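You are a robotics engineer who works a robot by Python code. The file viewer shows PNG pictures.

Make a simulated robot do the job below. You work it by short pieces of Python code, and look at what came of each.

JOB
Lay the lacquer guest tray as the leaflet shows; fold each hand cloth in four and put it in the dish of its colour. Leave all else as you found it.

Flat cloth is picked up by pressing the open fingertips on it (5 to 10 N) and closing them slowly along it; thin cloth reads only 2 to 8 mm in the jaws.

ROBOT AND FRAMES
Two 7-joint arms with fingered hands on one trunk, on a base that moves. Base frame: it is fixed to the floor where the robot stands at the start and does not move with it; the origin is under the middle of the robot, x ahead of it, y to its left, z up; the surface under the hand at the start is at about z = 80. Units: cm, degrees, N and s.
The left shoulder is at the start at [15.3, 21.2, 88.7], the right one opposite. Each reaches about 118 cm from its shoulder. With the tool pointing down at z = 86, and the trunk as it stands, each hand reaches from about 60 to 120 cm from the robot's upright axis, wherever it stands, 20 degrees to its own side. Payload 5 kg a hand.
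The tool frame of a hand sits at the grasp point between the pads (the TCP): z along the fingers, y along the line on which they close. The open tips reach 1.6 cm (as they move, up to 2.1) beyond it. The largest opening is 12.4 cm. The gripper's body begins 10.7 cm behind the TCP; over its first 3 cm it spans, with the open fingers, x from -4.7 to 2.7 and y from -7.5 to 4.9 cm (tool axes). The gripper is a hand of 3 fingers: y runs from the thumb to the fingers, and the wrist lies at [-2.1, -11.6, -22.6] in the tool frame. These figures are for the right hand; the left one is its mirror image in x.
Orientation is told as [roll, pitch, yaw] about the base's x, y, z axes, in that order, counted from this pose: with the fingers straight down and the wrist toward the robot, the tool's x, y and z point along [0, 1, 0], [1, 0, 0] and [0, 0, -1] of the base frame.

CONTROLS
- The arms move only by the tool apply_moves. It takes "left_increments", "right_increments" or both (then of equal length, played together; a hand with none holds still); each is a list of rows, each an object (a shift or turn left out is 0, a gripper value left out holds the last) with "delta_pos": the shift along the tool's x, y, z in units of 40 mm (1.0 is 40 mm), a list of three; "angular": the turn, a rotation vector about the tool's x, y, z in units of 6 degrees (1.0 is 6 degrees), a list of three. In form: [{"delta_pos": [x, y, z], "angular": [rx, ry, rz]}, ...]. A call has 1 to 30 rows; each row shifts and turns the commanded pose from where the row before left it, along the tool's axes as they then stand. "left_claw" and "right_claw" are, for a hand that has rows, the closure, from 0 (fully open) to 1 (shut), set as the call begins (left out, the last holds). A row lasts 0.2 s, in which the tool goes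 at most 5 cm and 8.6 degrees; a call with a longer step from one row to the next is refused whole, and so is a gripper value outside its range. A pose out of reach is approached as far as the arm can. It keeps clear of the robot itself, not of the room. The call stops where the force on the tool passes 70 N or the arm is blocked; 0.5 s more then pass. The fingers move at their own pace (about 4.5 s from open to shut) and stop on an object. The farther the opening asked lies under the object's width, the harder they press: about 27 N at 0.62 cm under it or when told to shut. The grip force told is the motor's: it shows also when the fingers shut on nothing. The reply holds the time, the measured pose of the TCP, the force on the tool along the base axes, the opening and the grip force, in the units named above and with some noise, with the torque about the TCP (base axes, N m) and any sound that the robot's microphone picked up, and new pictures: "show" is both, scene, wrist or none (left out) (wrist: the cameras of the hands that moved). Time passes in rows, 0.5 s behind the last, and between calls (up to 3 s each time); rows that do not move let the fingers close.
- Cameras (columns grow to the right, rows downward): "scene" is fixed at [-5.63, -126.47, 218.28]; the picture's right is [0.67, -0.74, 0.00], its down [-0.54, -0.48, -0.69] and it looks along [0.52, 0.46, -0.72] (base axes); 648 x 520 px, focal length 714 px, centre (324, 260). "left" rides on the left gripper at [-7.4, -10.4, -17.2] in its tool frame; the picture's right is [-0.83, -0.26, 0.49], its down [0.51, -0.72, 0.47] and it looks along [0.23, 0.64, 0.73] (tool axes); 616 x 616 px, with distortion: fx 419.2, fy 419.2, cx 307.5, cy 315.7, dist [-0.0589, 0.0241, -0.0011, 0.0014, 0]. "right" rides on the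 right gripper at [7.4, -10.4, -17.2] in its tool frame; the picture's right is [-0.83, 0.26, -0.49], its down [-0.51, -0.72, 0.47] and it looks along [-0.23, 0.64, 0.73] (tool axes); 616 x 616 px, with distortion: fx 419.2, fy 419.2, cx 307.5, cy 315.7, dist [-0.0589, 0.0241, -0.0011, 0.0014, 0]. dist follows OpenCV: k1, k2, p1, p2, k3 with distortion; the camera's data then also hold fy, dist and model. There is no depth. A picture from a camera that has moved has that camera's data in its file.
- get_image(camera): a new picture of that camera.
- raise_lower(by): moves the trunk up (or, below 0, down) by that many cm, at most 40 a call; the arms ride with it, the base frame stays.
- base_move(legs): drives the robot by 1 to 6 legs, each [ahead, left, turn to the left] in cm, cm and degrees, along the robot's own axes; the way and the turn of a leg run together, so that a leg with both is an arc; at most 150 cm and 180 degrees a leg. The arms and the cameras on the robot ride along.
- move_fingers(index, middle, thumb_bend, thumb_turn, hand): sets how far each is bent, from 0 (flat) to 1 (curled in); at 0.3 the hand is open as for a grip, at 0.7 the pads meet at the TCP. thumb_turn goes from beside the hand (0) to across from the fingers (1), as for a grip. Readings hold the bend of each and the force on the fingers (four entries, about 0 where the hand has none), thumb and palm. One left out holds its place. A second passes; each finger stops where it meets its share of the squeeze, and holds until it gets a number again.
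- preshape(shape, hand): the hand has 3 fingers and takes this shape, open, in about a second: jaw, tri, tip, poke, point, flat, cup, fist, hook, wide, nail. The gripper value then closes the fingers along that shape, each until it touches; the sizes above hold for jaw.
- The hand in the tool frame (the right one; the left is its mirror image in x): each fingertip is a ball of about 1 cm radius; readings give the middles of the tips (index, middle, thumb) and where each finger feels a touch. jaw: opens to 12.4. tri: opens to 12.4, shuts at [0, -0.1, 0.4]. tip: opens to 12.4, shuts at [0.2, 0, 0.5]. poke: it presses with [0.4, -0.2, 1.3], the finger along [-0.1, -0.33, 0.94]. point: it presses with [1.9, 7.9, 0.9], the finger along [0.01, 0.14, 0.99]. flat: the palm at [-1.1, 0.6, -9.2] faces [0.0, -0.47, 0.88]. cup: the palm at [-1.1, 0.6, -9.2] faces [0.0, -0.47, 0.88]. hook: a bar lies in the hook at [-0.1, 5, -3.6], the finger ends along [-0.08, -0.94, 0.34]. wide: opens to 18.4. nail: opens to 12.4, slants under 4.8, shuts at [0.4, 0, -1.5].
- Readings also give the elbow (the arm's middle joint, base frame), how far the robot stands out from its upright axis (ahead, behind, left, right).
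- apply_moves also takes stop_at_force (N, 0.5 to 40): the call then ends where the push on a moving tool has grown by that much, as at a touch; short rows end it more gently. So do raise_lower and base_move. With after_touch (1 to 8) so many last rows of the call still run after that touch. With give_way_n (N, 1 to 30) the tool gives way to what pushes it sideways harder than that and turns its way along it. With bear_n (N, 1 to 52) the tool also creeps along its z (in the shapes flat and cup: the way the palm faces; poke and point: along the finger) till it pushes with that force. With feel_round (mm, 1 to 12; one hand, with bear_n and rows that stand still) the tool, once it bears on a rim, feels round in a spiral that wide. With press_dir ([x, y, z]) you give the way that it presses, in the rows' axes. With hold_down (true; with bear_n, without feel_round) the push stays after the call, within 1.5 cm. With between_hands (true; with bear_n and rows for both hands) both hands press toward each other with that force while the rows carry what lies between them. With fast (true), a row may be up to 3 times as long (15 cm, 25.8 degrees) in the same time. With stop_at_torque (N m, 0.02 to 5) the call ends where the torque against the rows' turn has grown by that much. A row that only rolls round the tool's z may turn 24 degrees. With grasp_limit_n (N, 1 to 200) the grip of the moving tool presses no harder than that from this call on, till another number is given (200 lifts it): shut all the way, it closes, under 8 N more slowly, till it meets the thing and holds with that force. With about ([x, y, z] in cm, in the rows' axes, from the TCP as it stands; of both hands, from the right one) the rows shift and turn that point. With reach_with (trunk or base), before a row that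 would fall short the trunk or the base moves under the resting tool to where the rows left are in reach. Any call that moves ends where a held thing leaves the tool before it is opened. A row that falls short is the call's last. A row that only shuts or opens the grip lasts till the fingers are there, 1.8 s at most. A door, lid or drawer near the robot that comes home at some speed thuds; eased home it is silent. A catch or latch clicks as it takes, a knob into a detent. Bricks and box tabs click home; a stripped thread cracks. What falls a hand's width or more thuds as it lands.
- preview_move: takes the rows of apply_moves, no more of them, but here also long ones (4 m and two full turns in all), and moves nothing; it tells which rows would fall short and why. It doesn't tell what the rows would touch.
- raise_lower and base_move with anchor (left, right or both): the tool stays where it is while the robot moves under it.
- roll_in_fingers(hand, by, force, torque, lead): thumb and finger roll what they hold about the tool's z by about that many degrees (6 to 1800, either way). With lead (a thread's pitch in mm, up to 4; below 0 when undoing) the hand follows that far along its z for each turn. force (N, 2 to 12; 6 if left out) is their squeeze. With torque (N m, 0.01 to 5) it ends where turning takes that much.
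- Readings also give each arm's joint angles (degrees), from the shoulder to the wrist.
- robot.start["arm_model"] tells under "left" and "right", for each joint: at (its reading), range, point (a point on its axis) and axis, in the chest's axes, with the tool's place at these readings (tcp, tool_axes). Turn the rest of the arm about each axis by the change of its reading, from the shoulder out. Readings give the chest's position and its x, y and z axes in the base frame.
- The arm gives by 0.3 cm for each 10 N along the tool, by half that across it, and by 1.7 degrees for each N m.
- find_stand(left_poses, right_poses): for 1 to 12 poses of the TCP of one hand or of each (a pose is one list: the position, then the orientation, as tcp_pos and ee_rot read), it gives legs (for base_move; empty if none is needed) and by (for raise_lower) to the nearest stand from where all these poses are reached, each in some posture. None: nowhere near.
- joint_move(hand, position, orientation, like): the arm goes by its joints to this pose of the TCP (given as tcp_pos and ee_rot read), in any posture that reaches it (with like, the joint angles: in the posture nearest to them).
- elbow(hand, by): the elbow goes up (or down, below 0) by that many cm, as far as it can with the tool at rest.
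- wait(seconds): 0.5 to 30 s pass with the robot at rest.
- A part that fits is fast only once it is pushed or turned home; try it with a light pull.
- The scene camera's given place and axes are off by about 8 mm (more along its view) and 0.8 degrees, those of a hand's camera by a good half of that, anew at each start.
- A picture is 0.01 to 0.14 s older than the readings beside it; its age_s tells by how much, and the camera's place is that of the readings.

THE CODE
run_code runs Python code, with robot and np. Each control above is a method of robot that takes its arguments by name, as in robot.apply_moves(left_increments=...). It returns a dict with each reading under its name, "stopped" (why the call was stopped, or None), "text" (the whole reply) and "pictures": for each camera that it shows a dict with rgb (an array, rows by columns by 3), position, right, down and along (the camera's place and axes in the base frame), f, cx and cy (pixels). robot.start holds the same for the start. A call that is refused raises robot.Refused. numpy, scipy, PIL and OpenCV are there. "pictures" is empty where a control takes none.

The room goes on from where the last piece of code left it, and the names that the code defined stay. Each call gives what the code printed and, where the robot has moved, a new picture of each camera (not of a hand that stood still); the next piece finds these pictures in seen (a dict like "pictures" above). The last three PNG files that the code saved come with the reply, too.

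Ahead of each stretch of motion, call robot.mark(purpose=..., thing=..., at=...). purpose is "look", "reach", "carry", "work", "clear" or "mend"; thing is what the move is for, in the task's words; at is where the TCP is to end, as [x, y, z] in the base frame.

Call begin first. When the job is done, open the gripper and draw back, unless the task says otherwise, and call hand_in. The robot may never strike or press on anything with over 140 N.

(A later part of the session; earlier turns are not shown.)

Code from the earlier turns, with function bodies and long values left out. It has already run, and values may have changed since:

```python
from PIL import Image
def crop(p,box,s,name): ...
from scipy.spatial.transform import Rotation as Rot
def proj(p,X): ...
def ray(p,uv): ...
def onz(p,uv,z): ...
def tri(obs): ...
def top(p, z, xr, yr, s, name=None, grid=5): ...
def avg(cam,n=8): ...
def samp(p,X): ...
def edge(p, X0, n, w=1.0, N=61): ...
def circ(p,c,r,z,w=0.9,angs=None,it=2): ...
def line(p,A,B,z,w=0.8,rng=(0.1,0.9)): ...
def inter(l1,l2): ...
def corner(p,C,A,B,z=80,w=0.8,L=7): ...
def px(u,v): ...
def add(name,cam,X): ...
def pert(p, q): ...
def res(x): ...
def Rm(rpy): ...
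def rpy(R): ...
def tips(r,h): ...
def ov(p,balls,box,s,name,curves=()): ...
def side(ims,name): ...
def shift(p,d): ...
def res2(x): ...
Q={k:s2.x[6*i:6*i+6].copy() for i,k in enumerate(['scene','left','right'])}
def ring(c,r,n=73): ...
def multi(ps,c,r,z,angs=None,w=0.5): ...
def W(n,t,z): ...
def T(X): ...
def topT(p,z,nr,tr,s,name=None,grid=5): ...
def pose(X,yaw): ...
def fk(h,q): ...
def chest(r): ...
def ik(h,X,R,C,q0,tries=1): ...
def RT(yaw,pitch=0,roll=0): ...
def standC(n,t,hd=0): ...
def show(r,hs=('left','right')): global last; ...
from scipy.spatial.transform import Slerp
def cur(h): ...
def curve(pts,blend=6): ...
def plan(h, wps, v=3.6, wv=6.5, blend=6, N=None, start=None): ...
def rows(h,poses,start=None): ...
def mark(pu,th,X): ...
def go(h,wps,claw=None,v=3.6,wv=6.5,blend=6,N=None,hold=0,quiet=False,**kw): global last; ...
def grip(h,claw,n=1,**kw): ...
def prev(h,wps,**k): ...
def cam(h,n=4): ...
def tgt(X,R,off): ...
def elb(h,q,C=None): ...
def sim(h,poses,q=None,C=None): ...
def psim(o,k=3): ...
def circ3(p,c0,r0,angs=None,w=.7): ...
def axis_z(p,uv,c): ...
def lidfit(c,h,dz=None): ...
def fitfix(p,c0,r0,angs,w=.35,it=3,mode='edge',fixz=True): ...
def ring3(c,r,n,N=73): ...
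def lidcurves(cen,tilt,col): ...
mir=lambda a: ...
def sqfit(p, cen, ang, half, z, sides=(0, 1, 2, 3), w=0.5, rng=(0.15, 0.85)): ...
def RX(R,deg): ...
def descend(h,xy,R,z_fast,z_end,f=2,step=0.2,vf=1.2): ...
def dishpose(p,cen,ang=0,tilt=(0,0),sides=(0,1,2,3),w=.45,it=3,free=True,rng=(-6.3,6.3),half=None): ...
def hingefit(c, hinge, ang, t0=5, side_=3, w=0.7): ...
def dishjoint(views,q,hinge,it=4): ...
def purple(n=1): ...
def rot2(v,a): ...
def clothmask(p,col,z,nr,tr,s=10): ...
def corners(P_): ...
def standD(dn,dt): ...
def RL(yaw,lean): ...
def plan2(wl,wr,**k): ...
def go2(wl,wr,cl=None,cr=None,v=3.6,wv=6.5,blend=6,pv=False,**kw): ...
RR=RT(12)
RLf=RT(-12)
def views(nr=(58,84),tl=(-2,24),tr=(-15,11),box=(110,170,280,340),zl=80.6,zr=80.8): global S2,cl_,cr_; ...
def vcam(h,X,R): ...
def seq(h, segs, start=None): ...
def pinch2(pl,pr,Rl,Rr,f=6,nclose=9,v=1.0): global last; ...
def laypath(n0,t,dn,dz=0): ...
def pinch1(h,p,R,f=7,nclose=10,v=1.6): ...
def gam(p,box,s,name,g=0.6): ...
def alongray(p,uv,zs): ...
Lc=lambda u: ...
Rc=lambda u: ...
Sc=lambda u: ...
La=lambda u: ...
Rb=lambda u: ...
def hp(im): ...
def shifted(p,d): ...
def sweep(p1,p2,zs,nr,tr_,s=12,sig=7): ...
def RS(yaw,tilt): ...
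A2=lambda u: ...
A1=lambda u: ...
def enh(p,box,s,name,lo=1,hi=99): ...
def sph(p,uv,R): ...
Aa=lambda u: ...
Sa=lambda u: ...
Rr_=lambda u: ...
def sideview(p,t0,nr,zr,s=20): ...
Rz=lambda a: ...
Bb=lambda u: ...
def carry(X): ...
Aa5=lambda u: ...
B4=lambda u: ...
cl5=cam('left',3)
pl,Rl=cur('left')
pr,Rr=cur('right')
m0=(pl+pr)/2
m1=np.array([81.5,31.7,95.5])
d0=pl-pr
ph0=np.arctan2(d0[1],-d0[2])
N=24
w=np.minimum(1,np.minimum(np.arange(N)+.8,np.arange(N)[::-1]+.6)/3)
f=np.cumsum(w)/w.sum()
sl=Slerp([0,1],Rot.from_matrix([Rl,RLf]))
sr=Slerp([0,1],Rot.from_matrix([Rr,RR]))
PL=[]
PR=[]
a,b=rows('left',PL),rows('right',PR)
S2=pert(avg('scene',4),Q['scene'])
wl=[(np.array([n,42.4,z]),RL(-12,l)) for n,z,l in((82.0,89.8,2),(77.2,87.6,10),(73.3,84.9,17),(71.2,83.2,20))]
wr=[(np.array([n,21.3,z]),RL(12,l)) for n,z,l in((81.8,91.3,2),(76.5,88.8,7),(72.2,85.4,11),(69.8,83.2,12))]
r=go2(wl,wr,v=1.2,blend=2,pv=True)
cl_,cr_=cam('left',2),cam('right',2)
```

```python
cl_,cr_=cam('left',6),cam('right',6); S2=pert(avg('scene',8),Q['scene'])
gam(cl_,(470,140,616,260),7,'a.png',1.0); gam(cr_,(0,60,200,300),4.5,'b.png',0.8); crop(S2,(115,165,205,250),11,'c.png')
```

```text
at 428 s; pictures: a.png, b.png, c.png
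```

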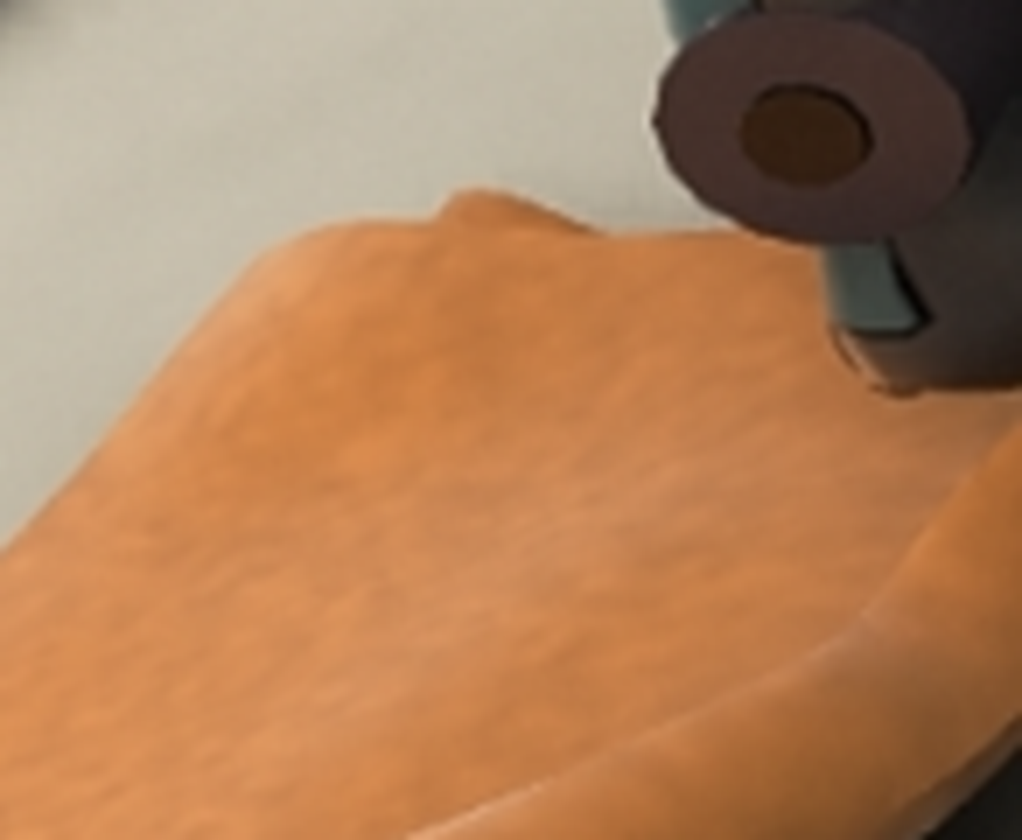

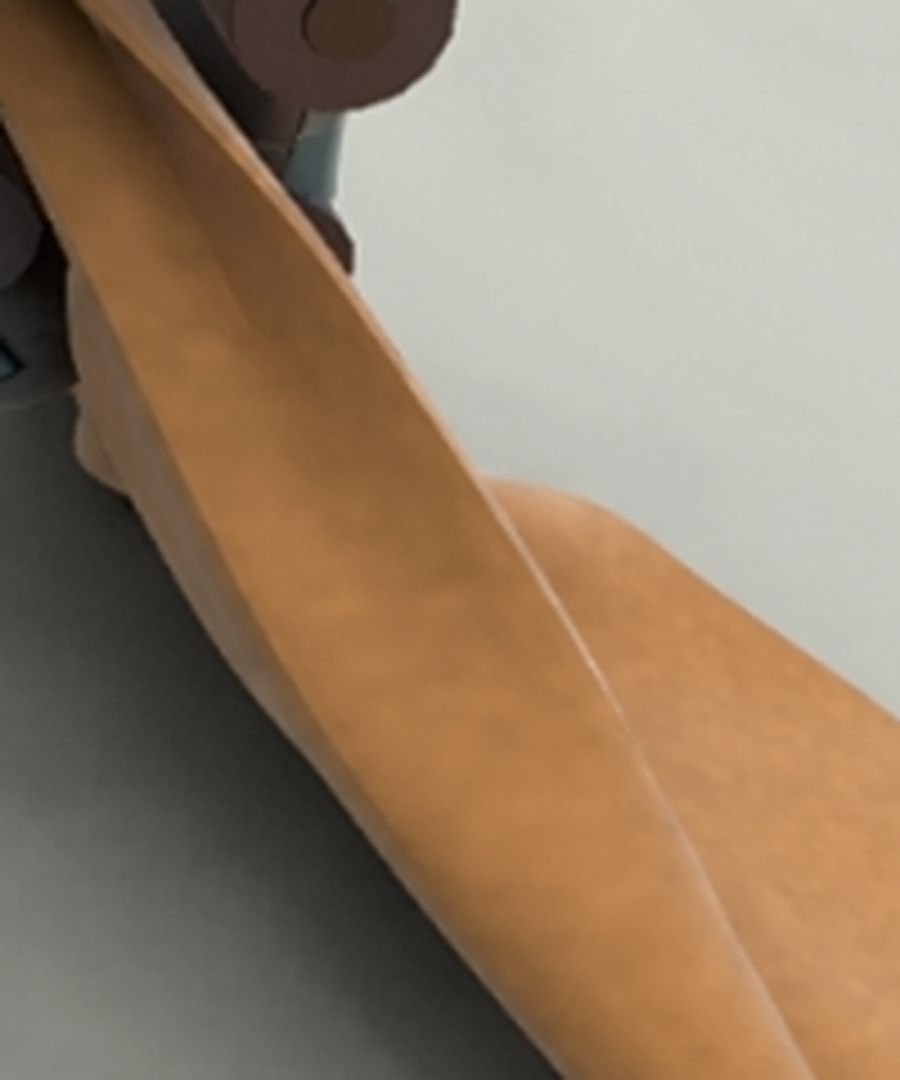

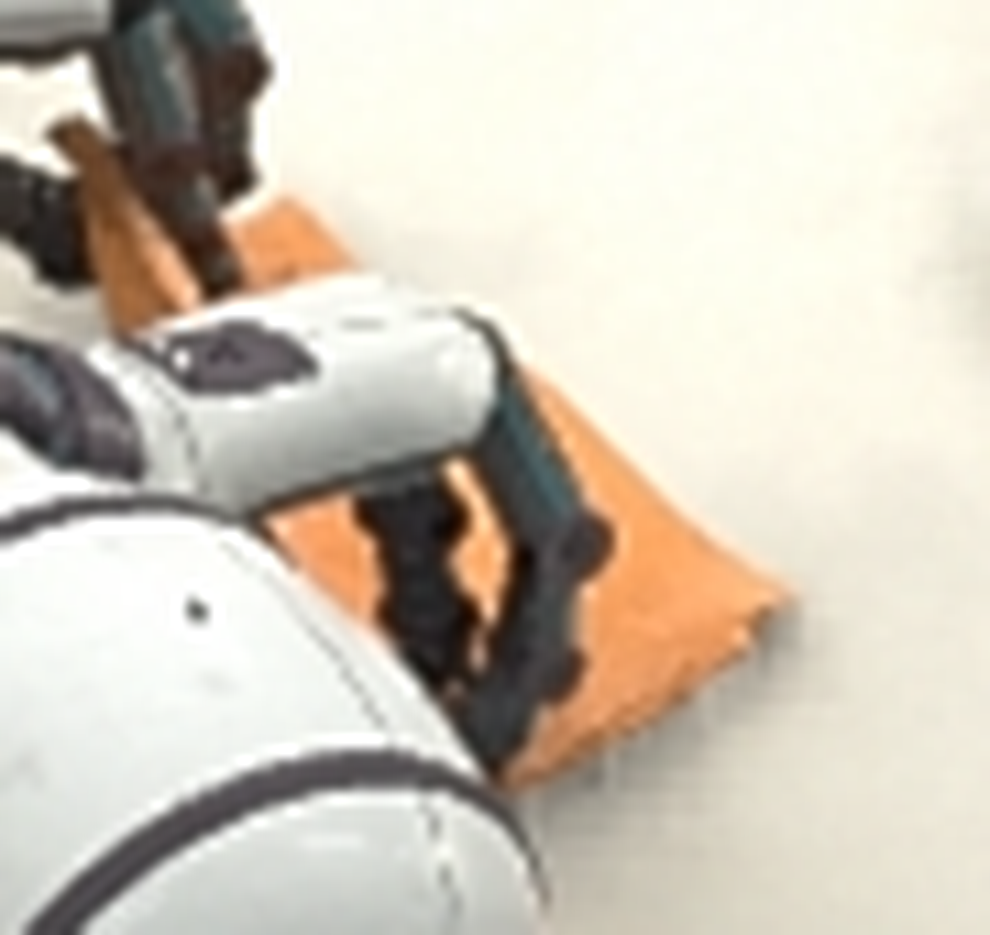

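```python
for k,u in dict(FL=(290,195),FR=(797,598),FR2=(752,640)).items():
    print(k,end=''); alongray(S2,(115+u[0]/11-.5,165+u[1]/11-.5),(82,81,80.3))
wl=[(np.array([67.8,42.4,83.4]),RL(-12,20))]; wr=[(np.array([66.4,21.3,83.4]),RL(12,12))]
r=go2(wl,wr,v=0.9,pv=True)
cl_,cr_=cam('left',6),cam('right',6); S2=pert(avg('scene',8),Q['scene'])
gam(cl_,(470,140,616,260),7,'a.png',1.0); gam(cr_,(0,60,200,300),4.5,'b.png',0.8); crop(S2,(105,170,195,255),11,'c.png')
```

```text
FL    [75.1 43.1 82. ]    [75.4 44.3 81. ]    [75.7 45.2 80.3]
FR    [78.9 20.7 82. ]    [79.3 21.7 81. ]    [79.6 22.5 80.3]
FR2    [77.2 19.9 82. ]    [77.6 21.  81. ]    [77.9 21.7 80.3]
every row is in reach
t 430.1 stopped None
  left T [67.79 42.55 83.47] rot [  4.6 -19.6 -12.7] F [0.0, 0.0, 0.0] tq [0.0, 0.0, -0.02] w 0.0 g 27.5 ff [0.0, 0.0, 0.0, 0.1, 0.1, 0.0] 
     q [119.3, 86.1, -81.6, 128.2, 47.8, -45.3, 46.1] elb [ 14.66  73.79 101.6 ]
  right T [66.37 21.33 83.4 ] rot [ -2.7 -11.6  12.4] F [0.4, -0.3, 0.1] tq [0.05, 0.07, 0.04] w 0.0 g 26.8 ff [0.0, 0.0, 0.1, 0.1, 0.0, 0.1] 
     q [125.2, 17.6, -84.8, 116.9, 39.5, -93.1, 82.2] elb [ 54.42 -27.16  99.3 ]
  > left joints allow a turn about the tool's z of: [210.0, -120.0]
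  > right joints allow a turn about the tool's z of: [90.0, -240.0]
at 432 s; pictures: scene, right, left, a.png, b.png, c.png
```

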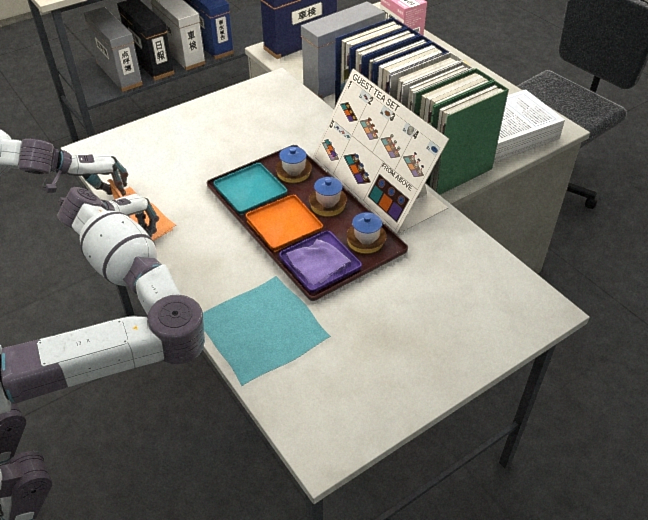

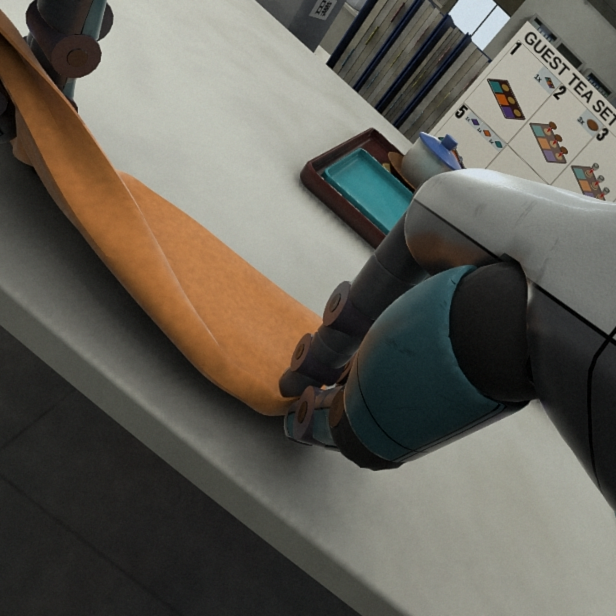

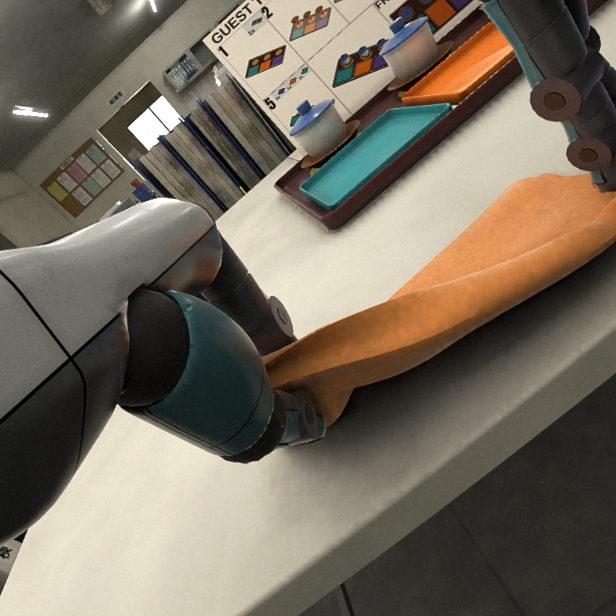

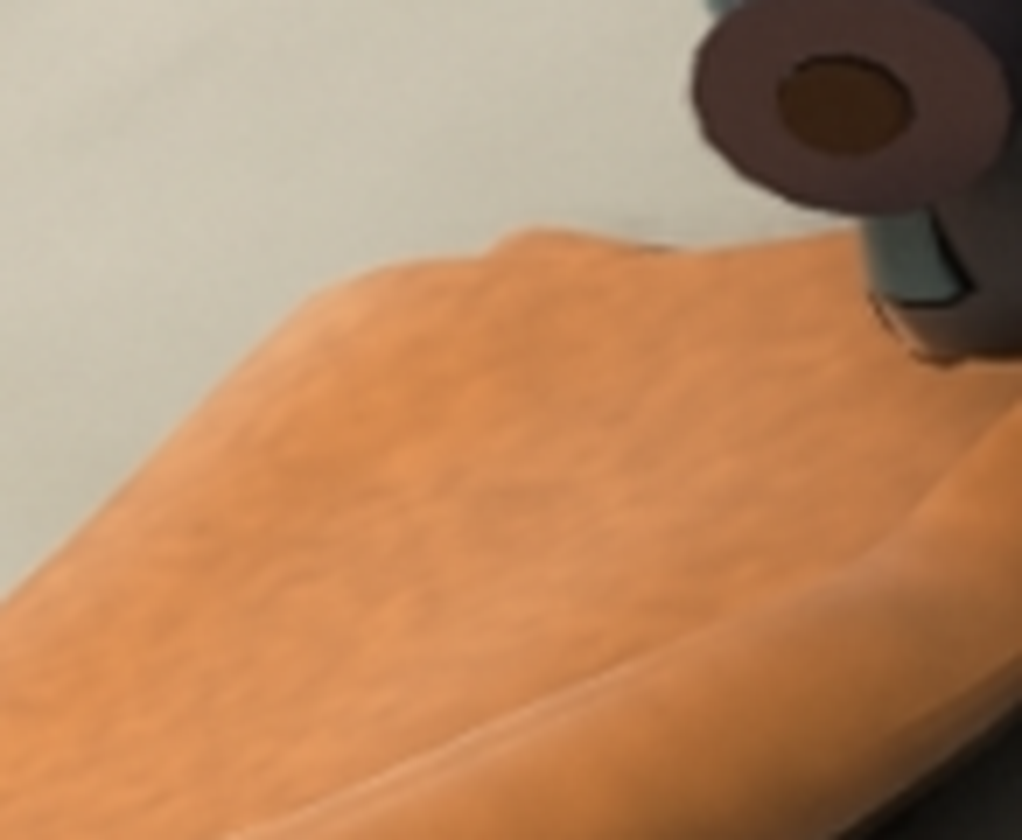

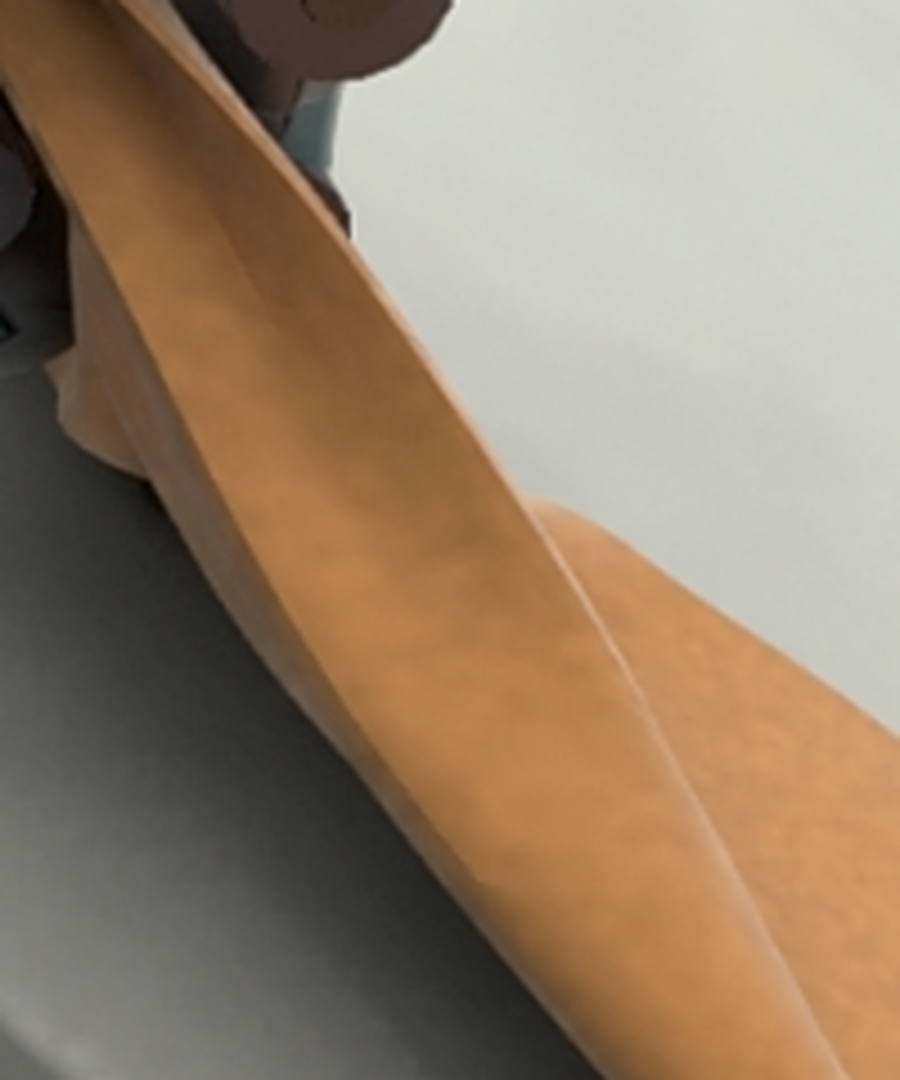

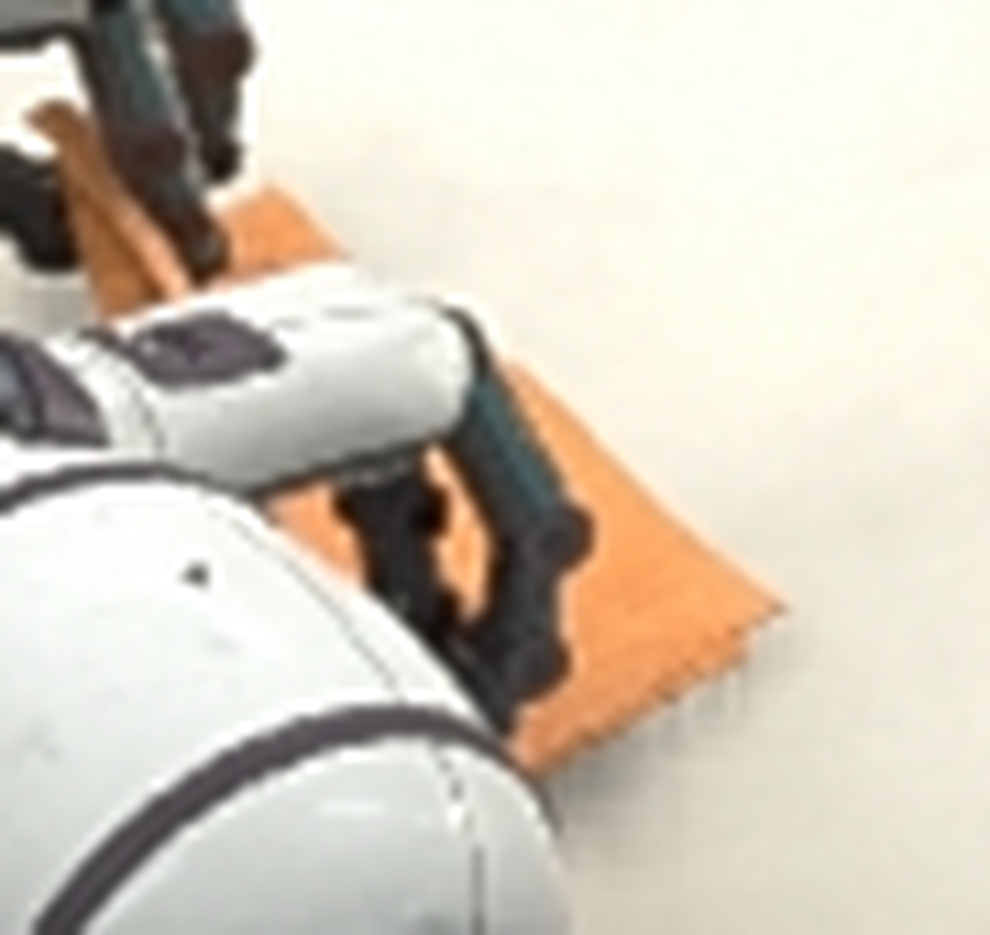

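```python
wl=[(np.array([67.0,42.6,89.]),RL(-12,8)),(np.array([62.5,42.6,94.0]),RL(-12,0))]; wr=[(np.array([66.4,21.2,89.]),RL(12,5)),(np.array([62.7,21.1,95.0]),RL(12,0))]
psim(sim('left',plan('left',wl+[(np.array([59.5,42.6,88.]),RL(-12,0))])),9); psim(sim('right',plan('right',wr+[(np.array([59.5,21.1,88.]),RL(12,0))])),9)
mark('mend','orange hand cloth (corners folded under)',(62.6,31.8,94.5))
r=go2(wl,wr,v=1.8,blend=3,pv=True)
for i in range(10): robot.get_image(camera='scene')
cl_,cr_=cam('left',2),cam('right',2); S2=pert(avg('scene',4),Q['scene']); crop(S2,(50,130,200,280),7,'b.png')
side([Image.fromarray(cl_['rgb']),Image.fromarray(cr_['rgb'])],'a.png')
```

```text
[67.68 42.56 84.25] [120.  86. -81. 128.  52. -47.  44.] 0.0 [ 15.01  73.77 101.78]
   [59.5 42.6 88. ] [128.  87. -77. 129.  78. -68.  33.] 0.01 [ 14.18  73.88 102.97]
   [66.37 21.3  84.55] [126.  18. -83. 116.  42. -93.  81.] 0.0 [ 54.41 -27.1   99.89]
   [59.5 21.1 88. ] [ 127.   17.  -77.  119.   57. -100.   84.] 0.01 [ 54.64 -26.33 101.49]
every row is in reach
t 434.2 stopped None
  left T [62.53 42.59 94.03] rot [ -0.2  -0.3 -12.2] F [0.2, -0.4, 0.0] tq [0.04, 0.02, 0.0] w 0.0 g 27.0 ff [0.1, 0.0, 0.0, 0.0, 0.1, 0.1] 
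     q [134.0, 82.0, -75.5, 122.7, 82.7, -73.0, 30.5] elb [ 17.92  73.19 103.99]
  right T [62.7  21.08 94.99] rot [ 0.  -0.2 12.1] F [0.2, -0.3, 0.1] tq [0.06, 0.05, 0.04] w 0.0 g 26.8 ff [0.0, 0.0, 0.0, 0.0, 0.0, 0.0] 
     q [131.9, 16.0, -73.1, 113.2, 61.6, -99.9, 78.1] elb [ 54.62 -25.96 105.39]
  > left joints allow a turn about the tool's z of: [180.0, -110.0]
  > right joints allow a turn about the tool's z of: [110.0, -230.0]
at 434 s; pictures: scene, right, left, b.png, a.png
```

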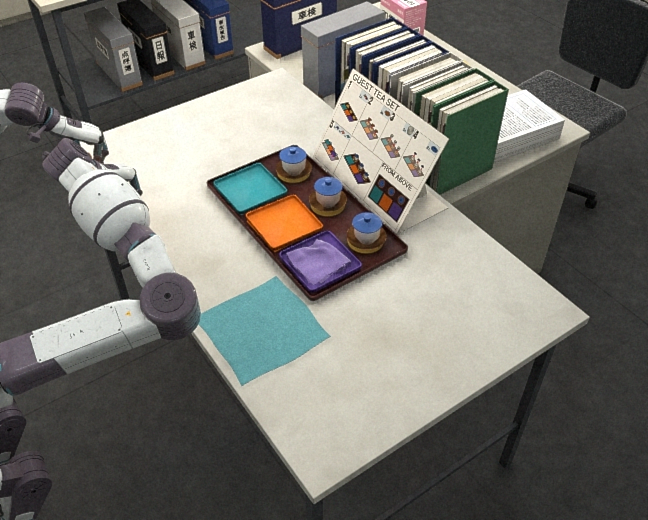

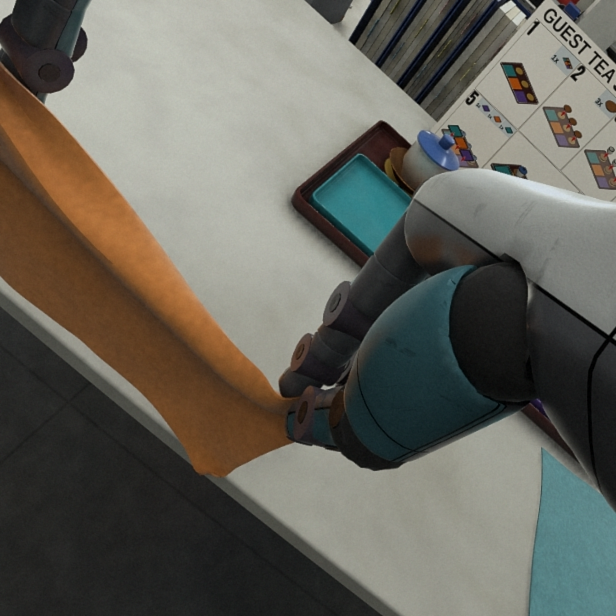

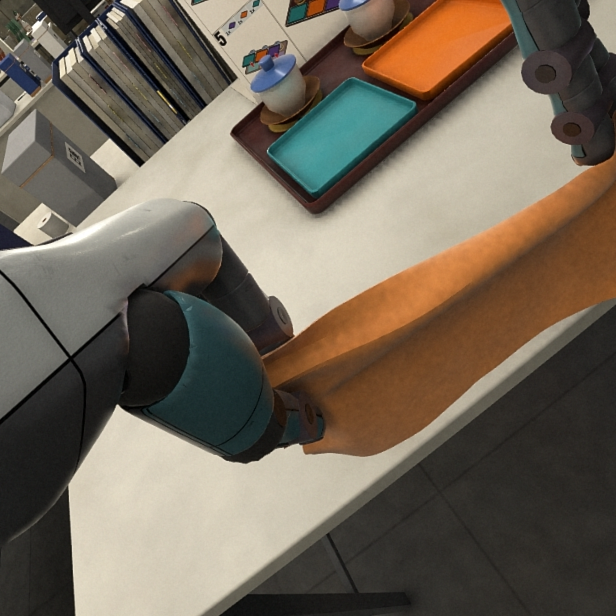

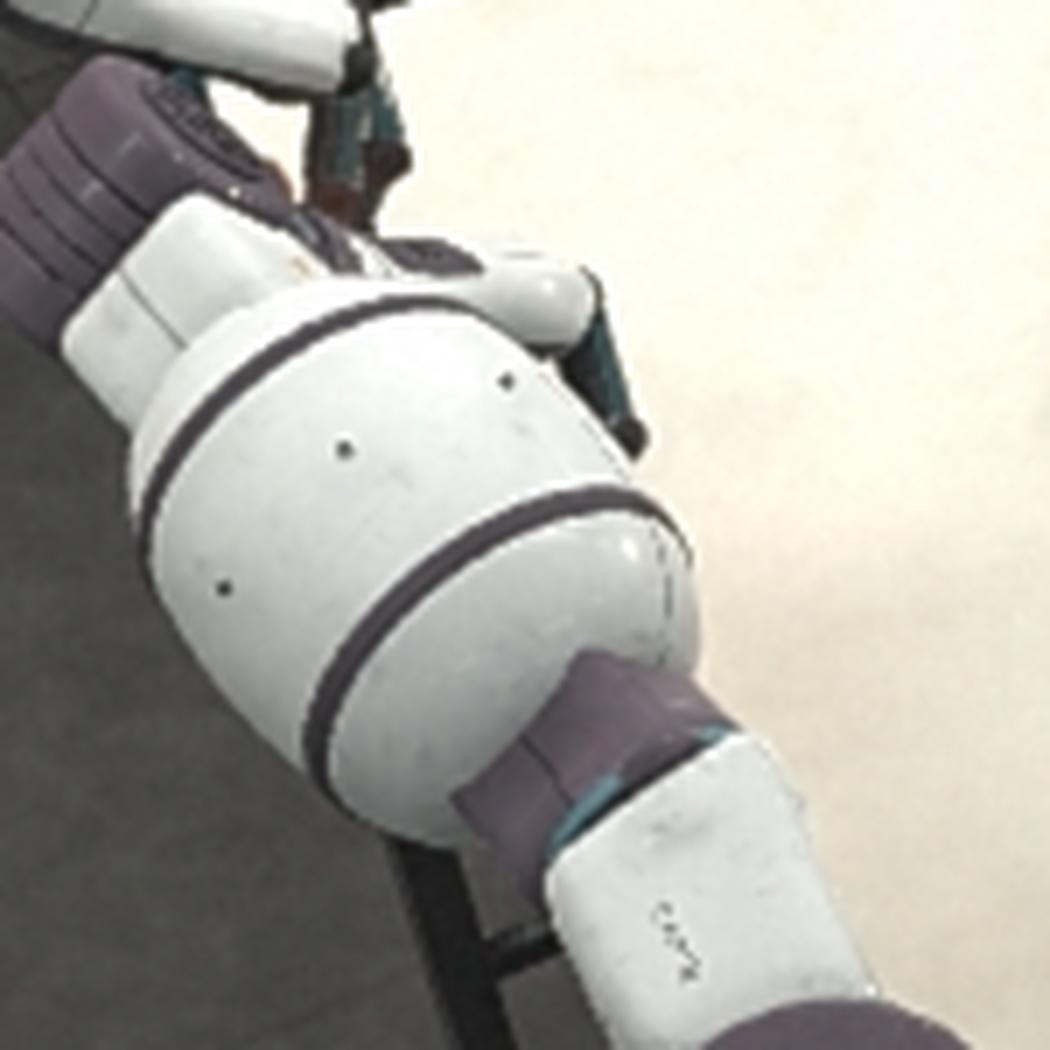

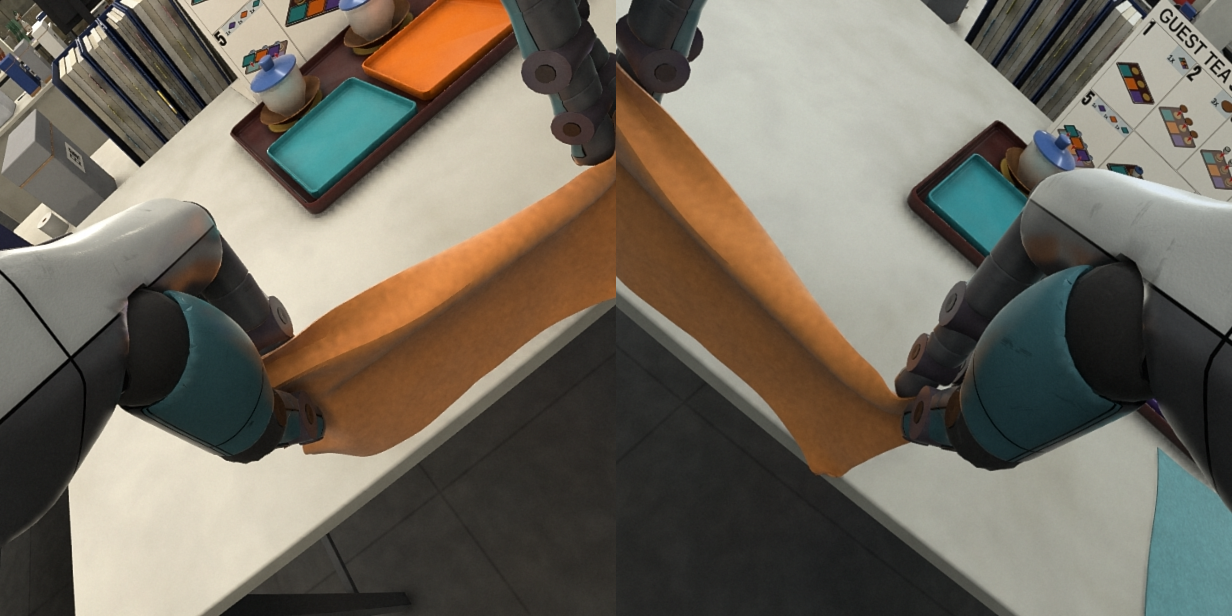

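```python
wl=[(np.array([n,42.6,z]),RL(-12,l)) for n,z,l in((59.8,90.0,0),(60.0,86.5,0),(65.0,86.0,-8),(69.3,84.9,-20),(72.2,83.6,-28))]
wr=[(np.array([n,21.3,z]),RL(12,l)) for n,z,l in((60.0,92.0,0),(60.2,89.4,0),(66.2,88.4,-3),(71.6,85.8,-7),(75.6,83.3,-10))]
psim(sim('left',plan('left',wl,v=1.2,blend=1.5)),6); psim(sim('right',plan('right',wr,v=1.2,blend=1.5)),6)
mark('work','orange hand cloth (first fold, laying it down)',(73.9,31.9,83.4))
r=go2(wl,wr,v=1.25,blend=1.5,pv=True)
cl_,cr_=cam('left',3),cam('right',3); S2=pert(avg('scene',6),Q['scene']); crop(S2,(105,160,205,255),10,'c.png')
side([Image.fromarray(topT(cl_,80.2,(58,84),(18,48),22,grid=2)),Image.fromarray(topT(cr_,80.5,(58,84),(16,46),22,grid=2))],'a.png')
```

```text
[62.32 42.59 93.72] [134.  82. -76. 123.  83. -73.  31.] 0.0 [ 17.69  73.23 103.92]
   [59.93 42.6  87.86] [130.  86. -79. 128.  78. -67.  33.] 0.0 [ 14.5   73.81 103.02]
   [65.86 42.6  85.77] [129.  76. -80. 114.  83. -74.  28.] 0.0 [ 23.13  71.78 102.89]
   [71.94 42.6  83.72] [130.  62. -83.  94.  92. -86.  21.] 0.0 [ 33.42  66.91 102.87]
   [72.2 42.6 83.6] [130.  62. -83.  93.  92. -87.  21.] 0.01 [ 33.84  66.64 102.86]
   [62.44 21.1  94.71] [ 132.   16.  -73.  114.   62. -100.   78.] 0.0 [ 54.68 -25.96 105.26]
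   [61.06 21.3  89.33] [128.  16. -77. 117.  58. -99.  82.] 0.02 [ 54.72 -26.2  102.25]
   [67.69 21.3  87.68] [127.  16. -77. 106.  59. -94.  73.] 0.0 [ 54.71 -26.22 101.08]
   [73.74 21.3  84.46] [125.  15. -77.  95.  61. -89.  66.] 0.0 [ 54.88 -25.03  99.4 ]
   [75.6 21.3 83.3] [124.  14. -77.  91.  62. -87.  63.] 0.0 [ 54.96 -24.41  98.88]
every row is in reach
t 439.4 stopped None
  left T [72.15 42.57 83.51] rot [ -6.5  27.4 -13.6] F [-0.1, -0.1, 0.1] tq [0.0, -0.04, 0.02] w 0.0 g 26.3 ff [0.1, 0.0, 0.1, 0.0, 0.1, 0.0] 
     q [127.7, 61.4, -81.0, 92.4, 91.7, -86.9, 21.0] elb [ 33.8   66.59 102.59]
  right T [75.58 21.24 83.36] rot [ 2.2  9.5 12.1] F [0.1, 0.1, 0.1] tq [0.02, 0.0, 0.02] w 0.0 g 27.0 ff [0.1, 0.0, 0.0, 0.1, 0.0, 0.0] 
     q [123.4, 14.3, -76.9, 91.6, 60.9, -87.5, 62.9] elb [ 54.75 -24.48  98.7 ]
  > left joints allow a turn about the tool's z of: [100.0, -130.0]
  > right joints allow a turn about the tool's z of: [120.0, -140.0]
at 440 s; pictures: scene, right, left, c.png, a.png
```

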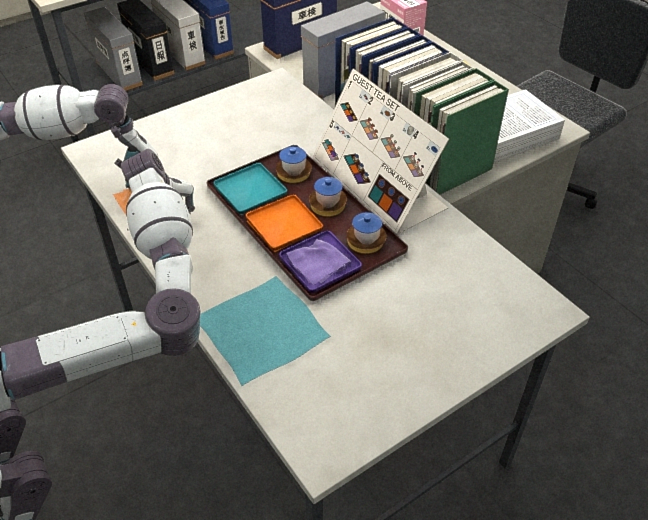

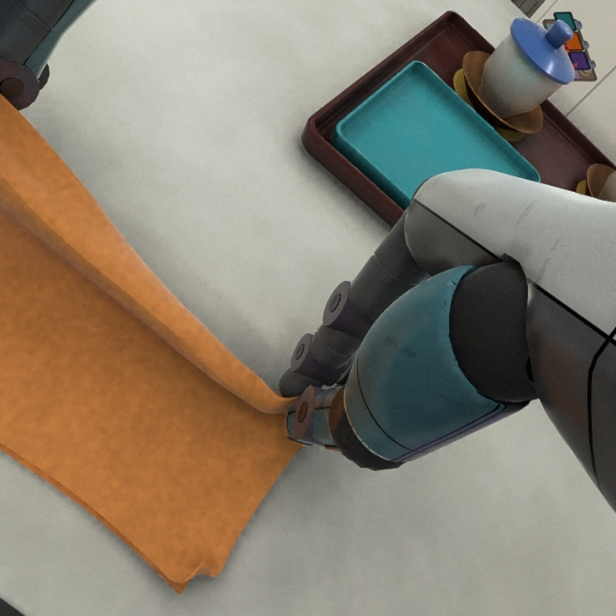

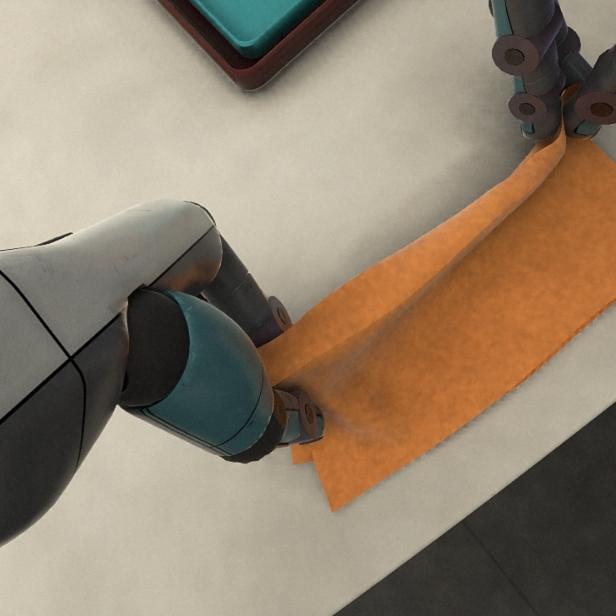

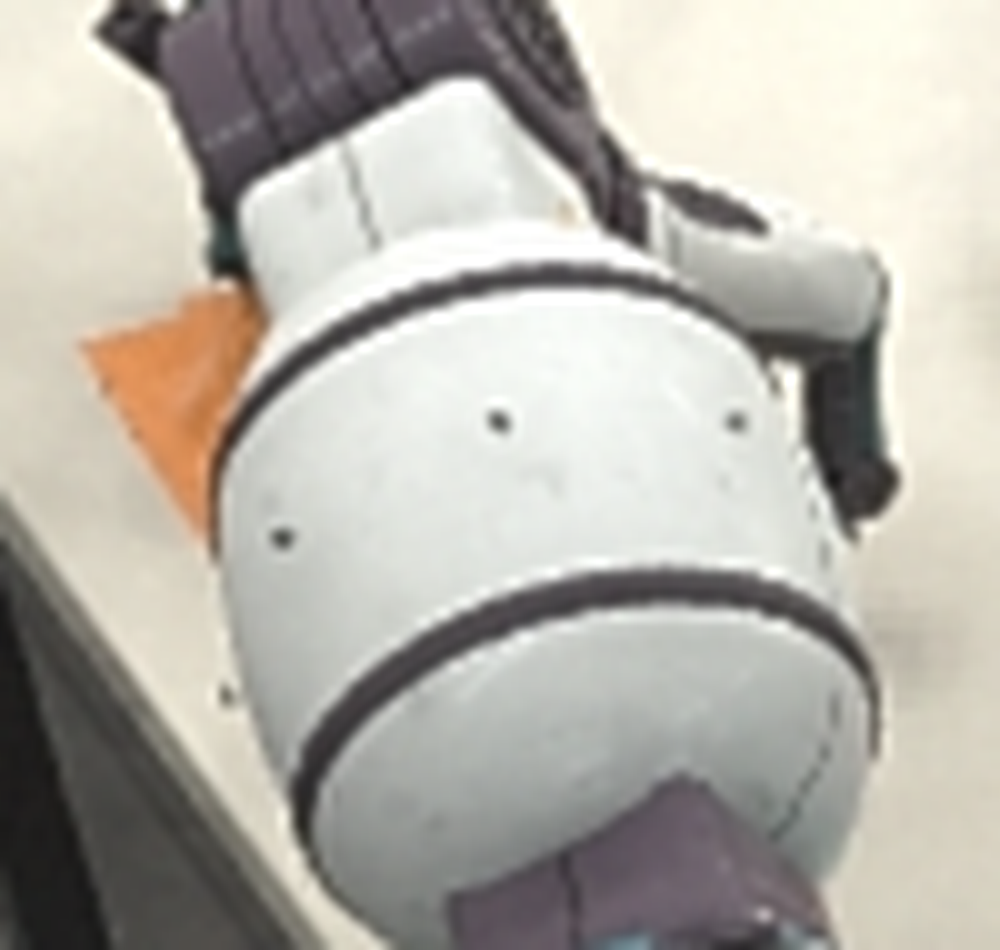

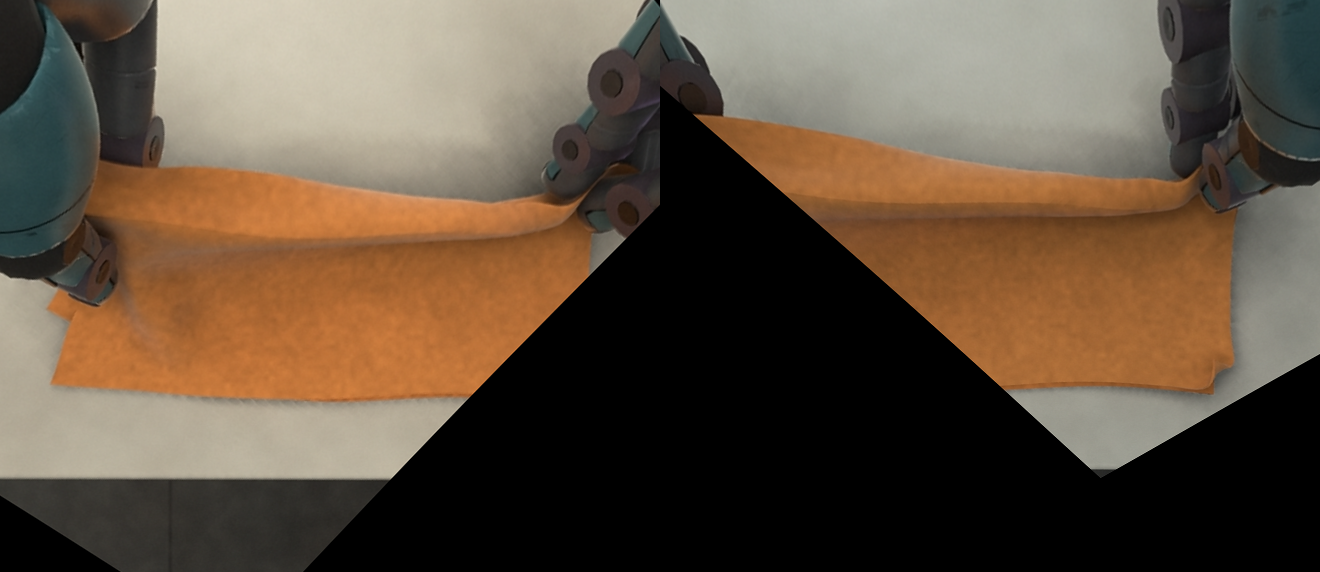

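```python
cl_=cam('left',8); enh(cl_,(270,340,560,540),3.8,'a.png'); gam(cl_,(275,420,385,525),9,'b.png',0.8); enh(cr_,(0,380,300,616),3.5,'c.png')
```

```text
at 444 s; pictures: a.png, b.png, c.png
```

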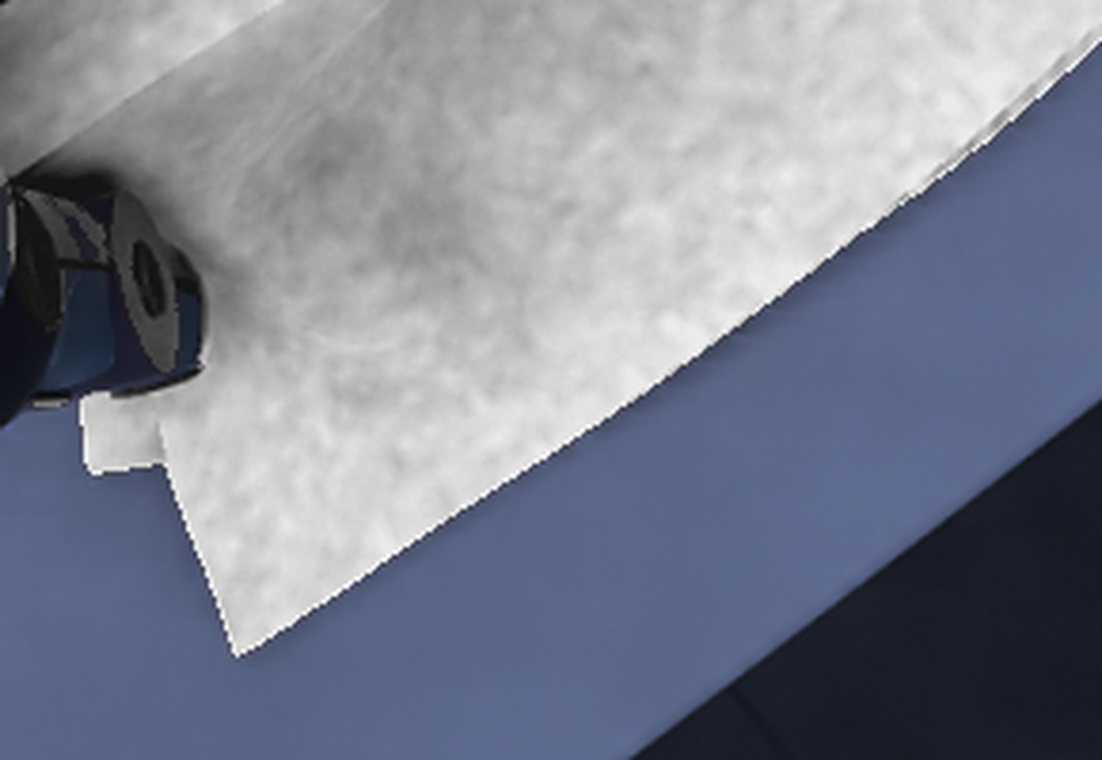

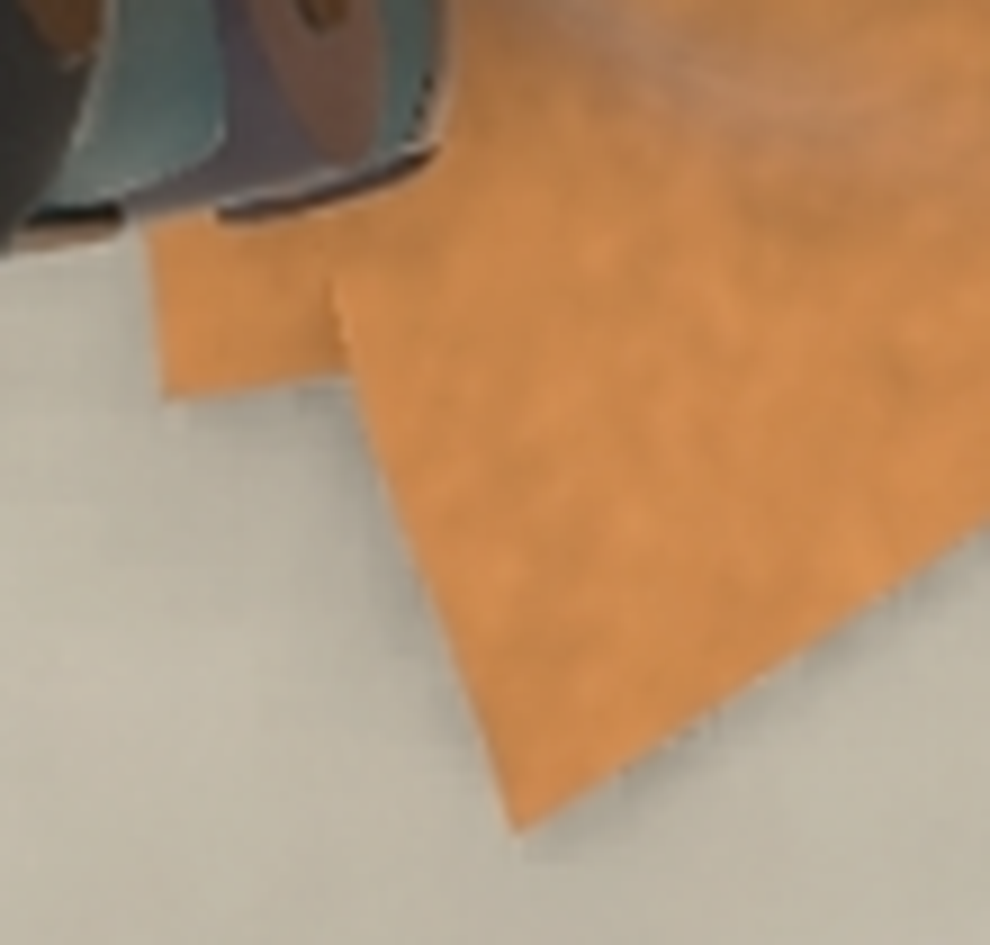

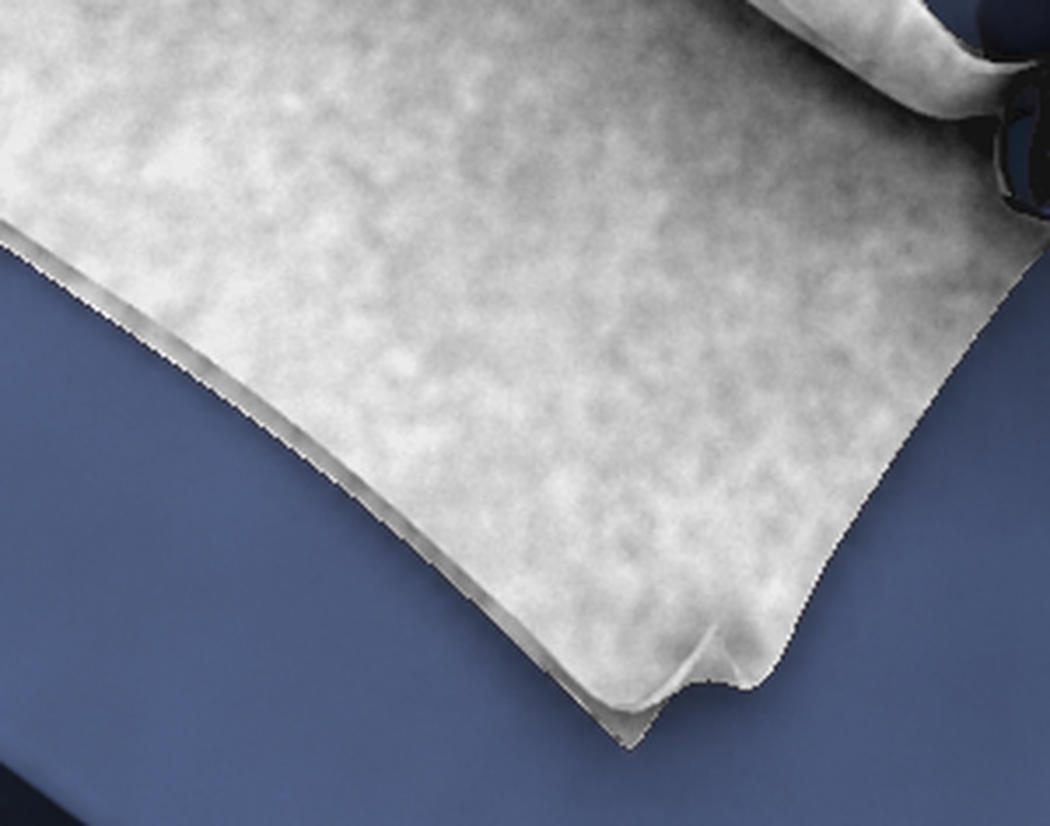

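```python
pl,Rl=cur('left'); pr,Rr=cur('right')
mark('clear','orange hand cloth',(77,32,87))
wl=[(pl+np.array([2.5,0,0.4]),Rl),(pl+np.array([5.0,0.2,2.2]),RL(-12,-18))]
wr=[(pr+np.array([0.8,0,0.5]),Rr),(pr+np.array([1.6,0,2.6]),RL(12,-5))]
a,b=plan2(wl,wr,v=0.9,blend=1.5); a=[{}]*6+a; b=[{}]*6+b
r=robot.apply_moves(left_increments=a,right_increments=b,left_claw=0.6,right_claw=0.6); show(r)
cl_,cr_=cam('left',3),cam('right',3)
side([Image.fromarray(topT(cl_,80.2,(58,84),(18,48),22,grid=2)),Image.fromarray(topT(cr_,80.5,(58,84),(16,46),22,grid=2))],'a.png')
```

```text
t 448.3 stopped None
  left T [77.14 42.72 85.64] rot [ -3.7  17.7 -12.5] F [-0.3, -0.2, 0.0] tq [0.0, -0.08, 0.01] w 4.83 g 0.0 ff [0.1, 0.0, 0.0, 0.0, 0.0, 0.0] 
     q [127.7, 60.4, -78.6, 90.9, 86.4, -80.9, 19.7] elb [ 34.52  66.15 102.7 ]
  right T [77.16 21.21 85.9 ] rot [ 1.   5.1 11.9] F [0.2, -0.4, 0.1] tq [0.05, 0.03, 0.02] w 4.77 g 0.0 ff [0.1, 0.0, 0.0, 0.0, 0.0, 0.1] 
     q [125.0, 14.2, -76.6, 91.7, 58.1, -87.2, 62.6] elb [ 54.89 -24.33 100.09]
  > left joints allow a turn about the tool's z of: [100.0, -140.0]
  > right joints allow a turn about the tool's z of: [130.0, -150.0]
at 448 s; pictures: scene, right, left, a.png
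```

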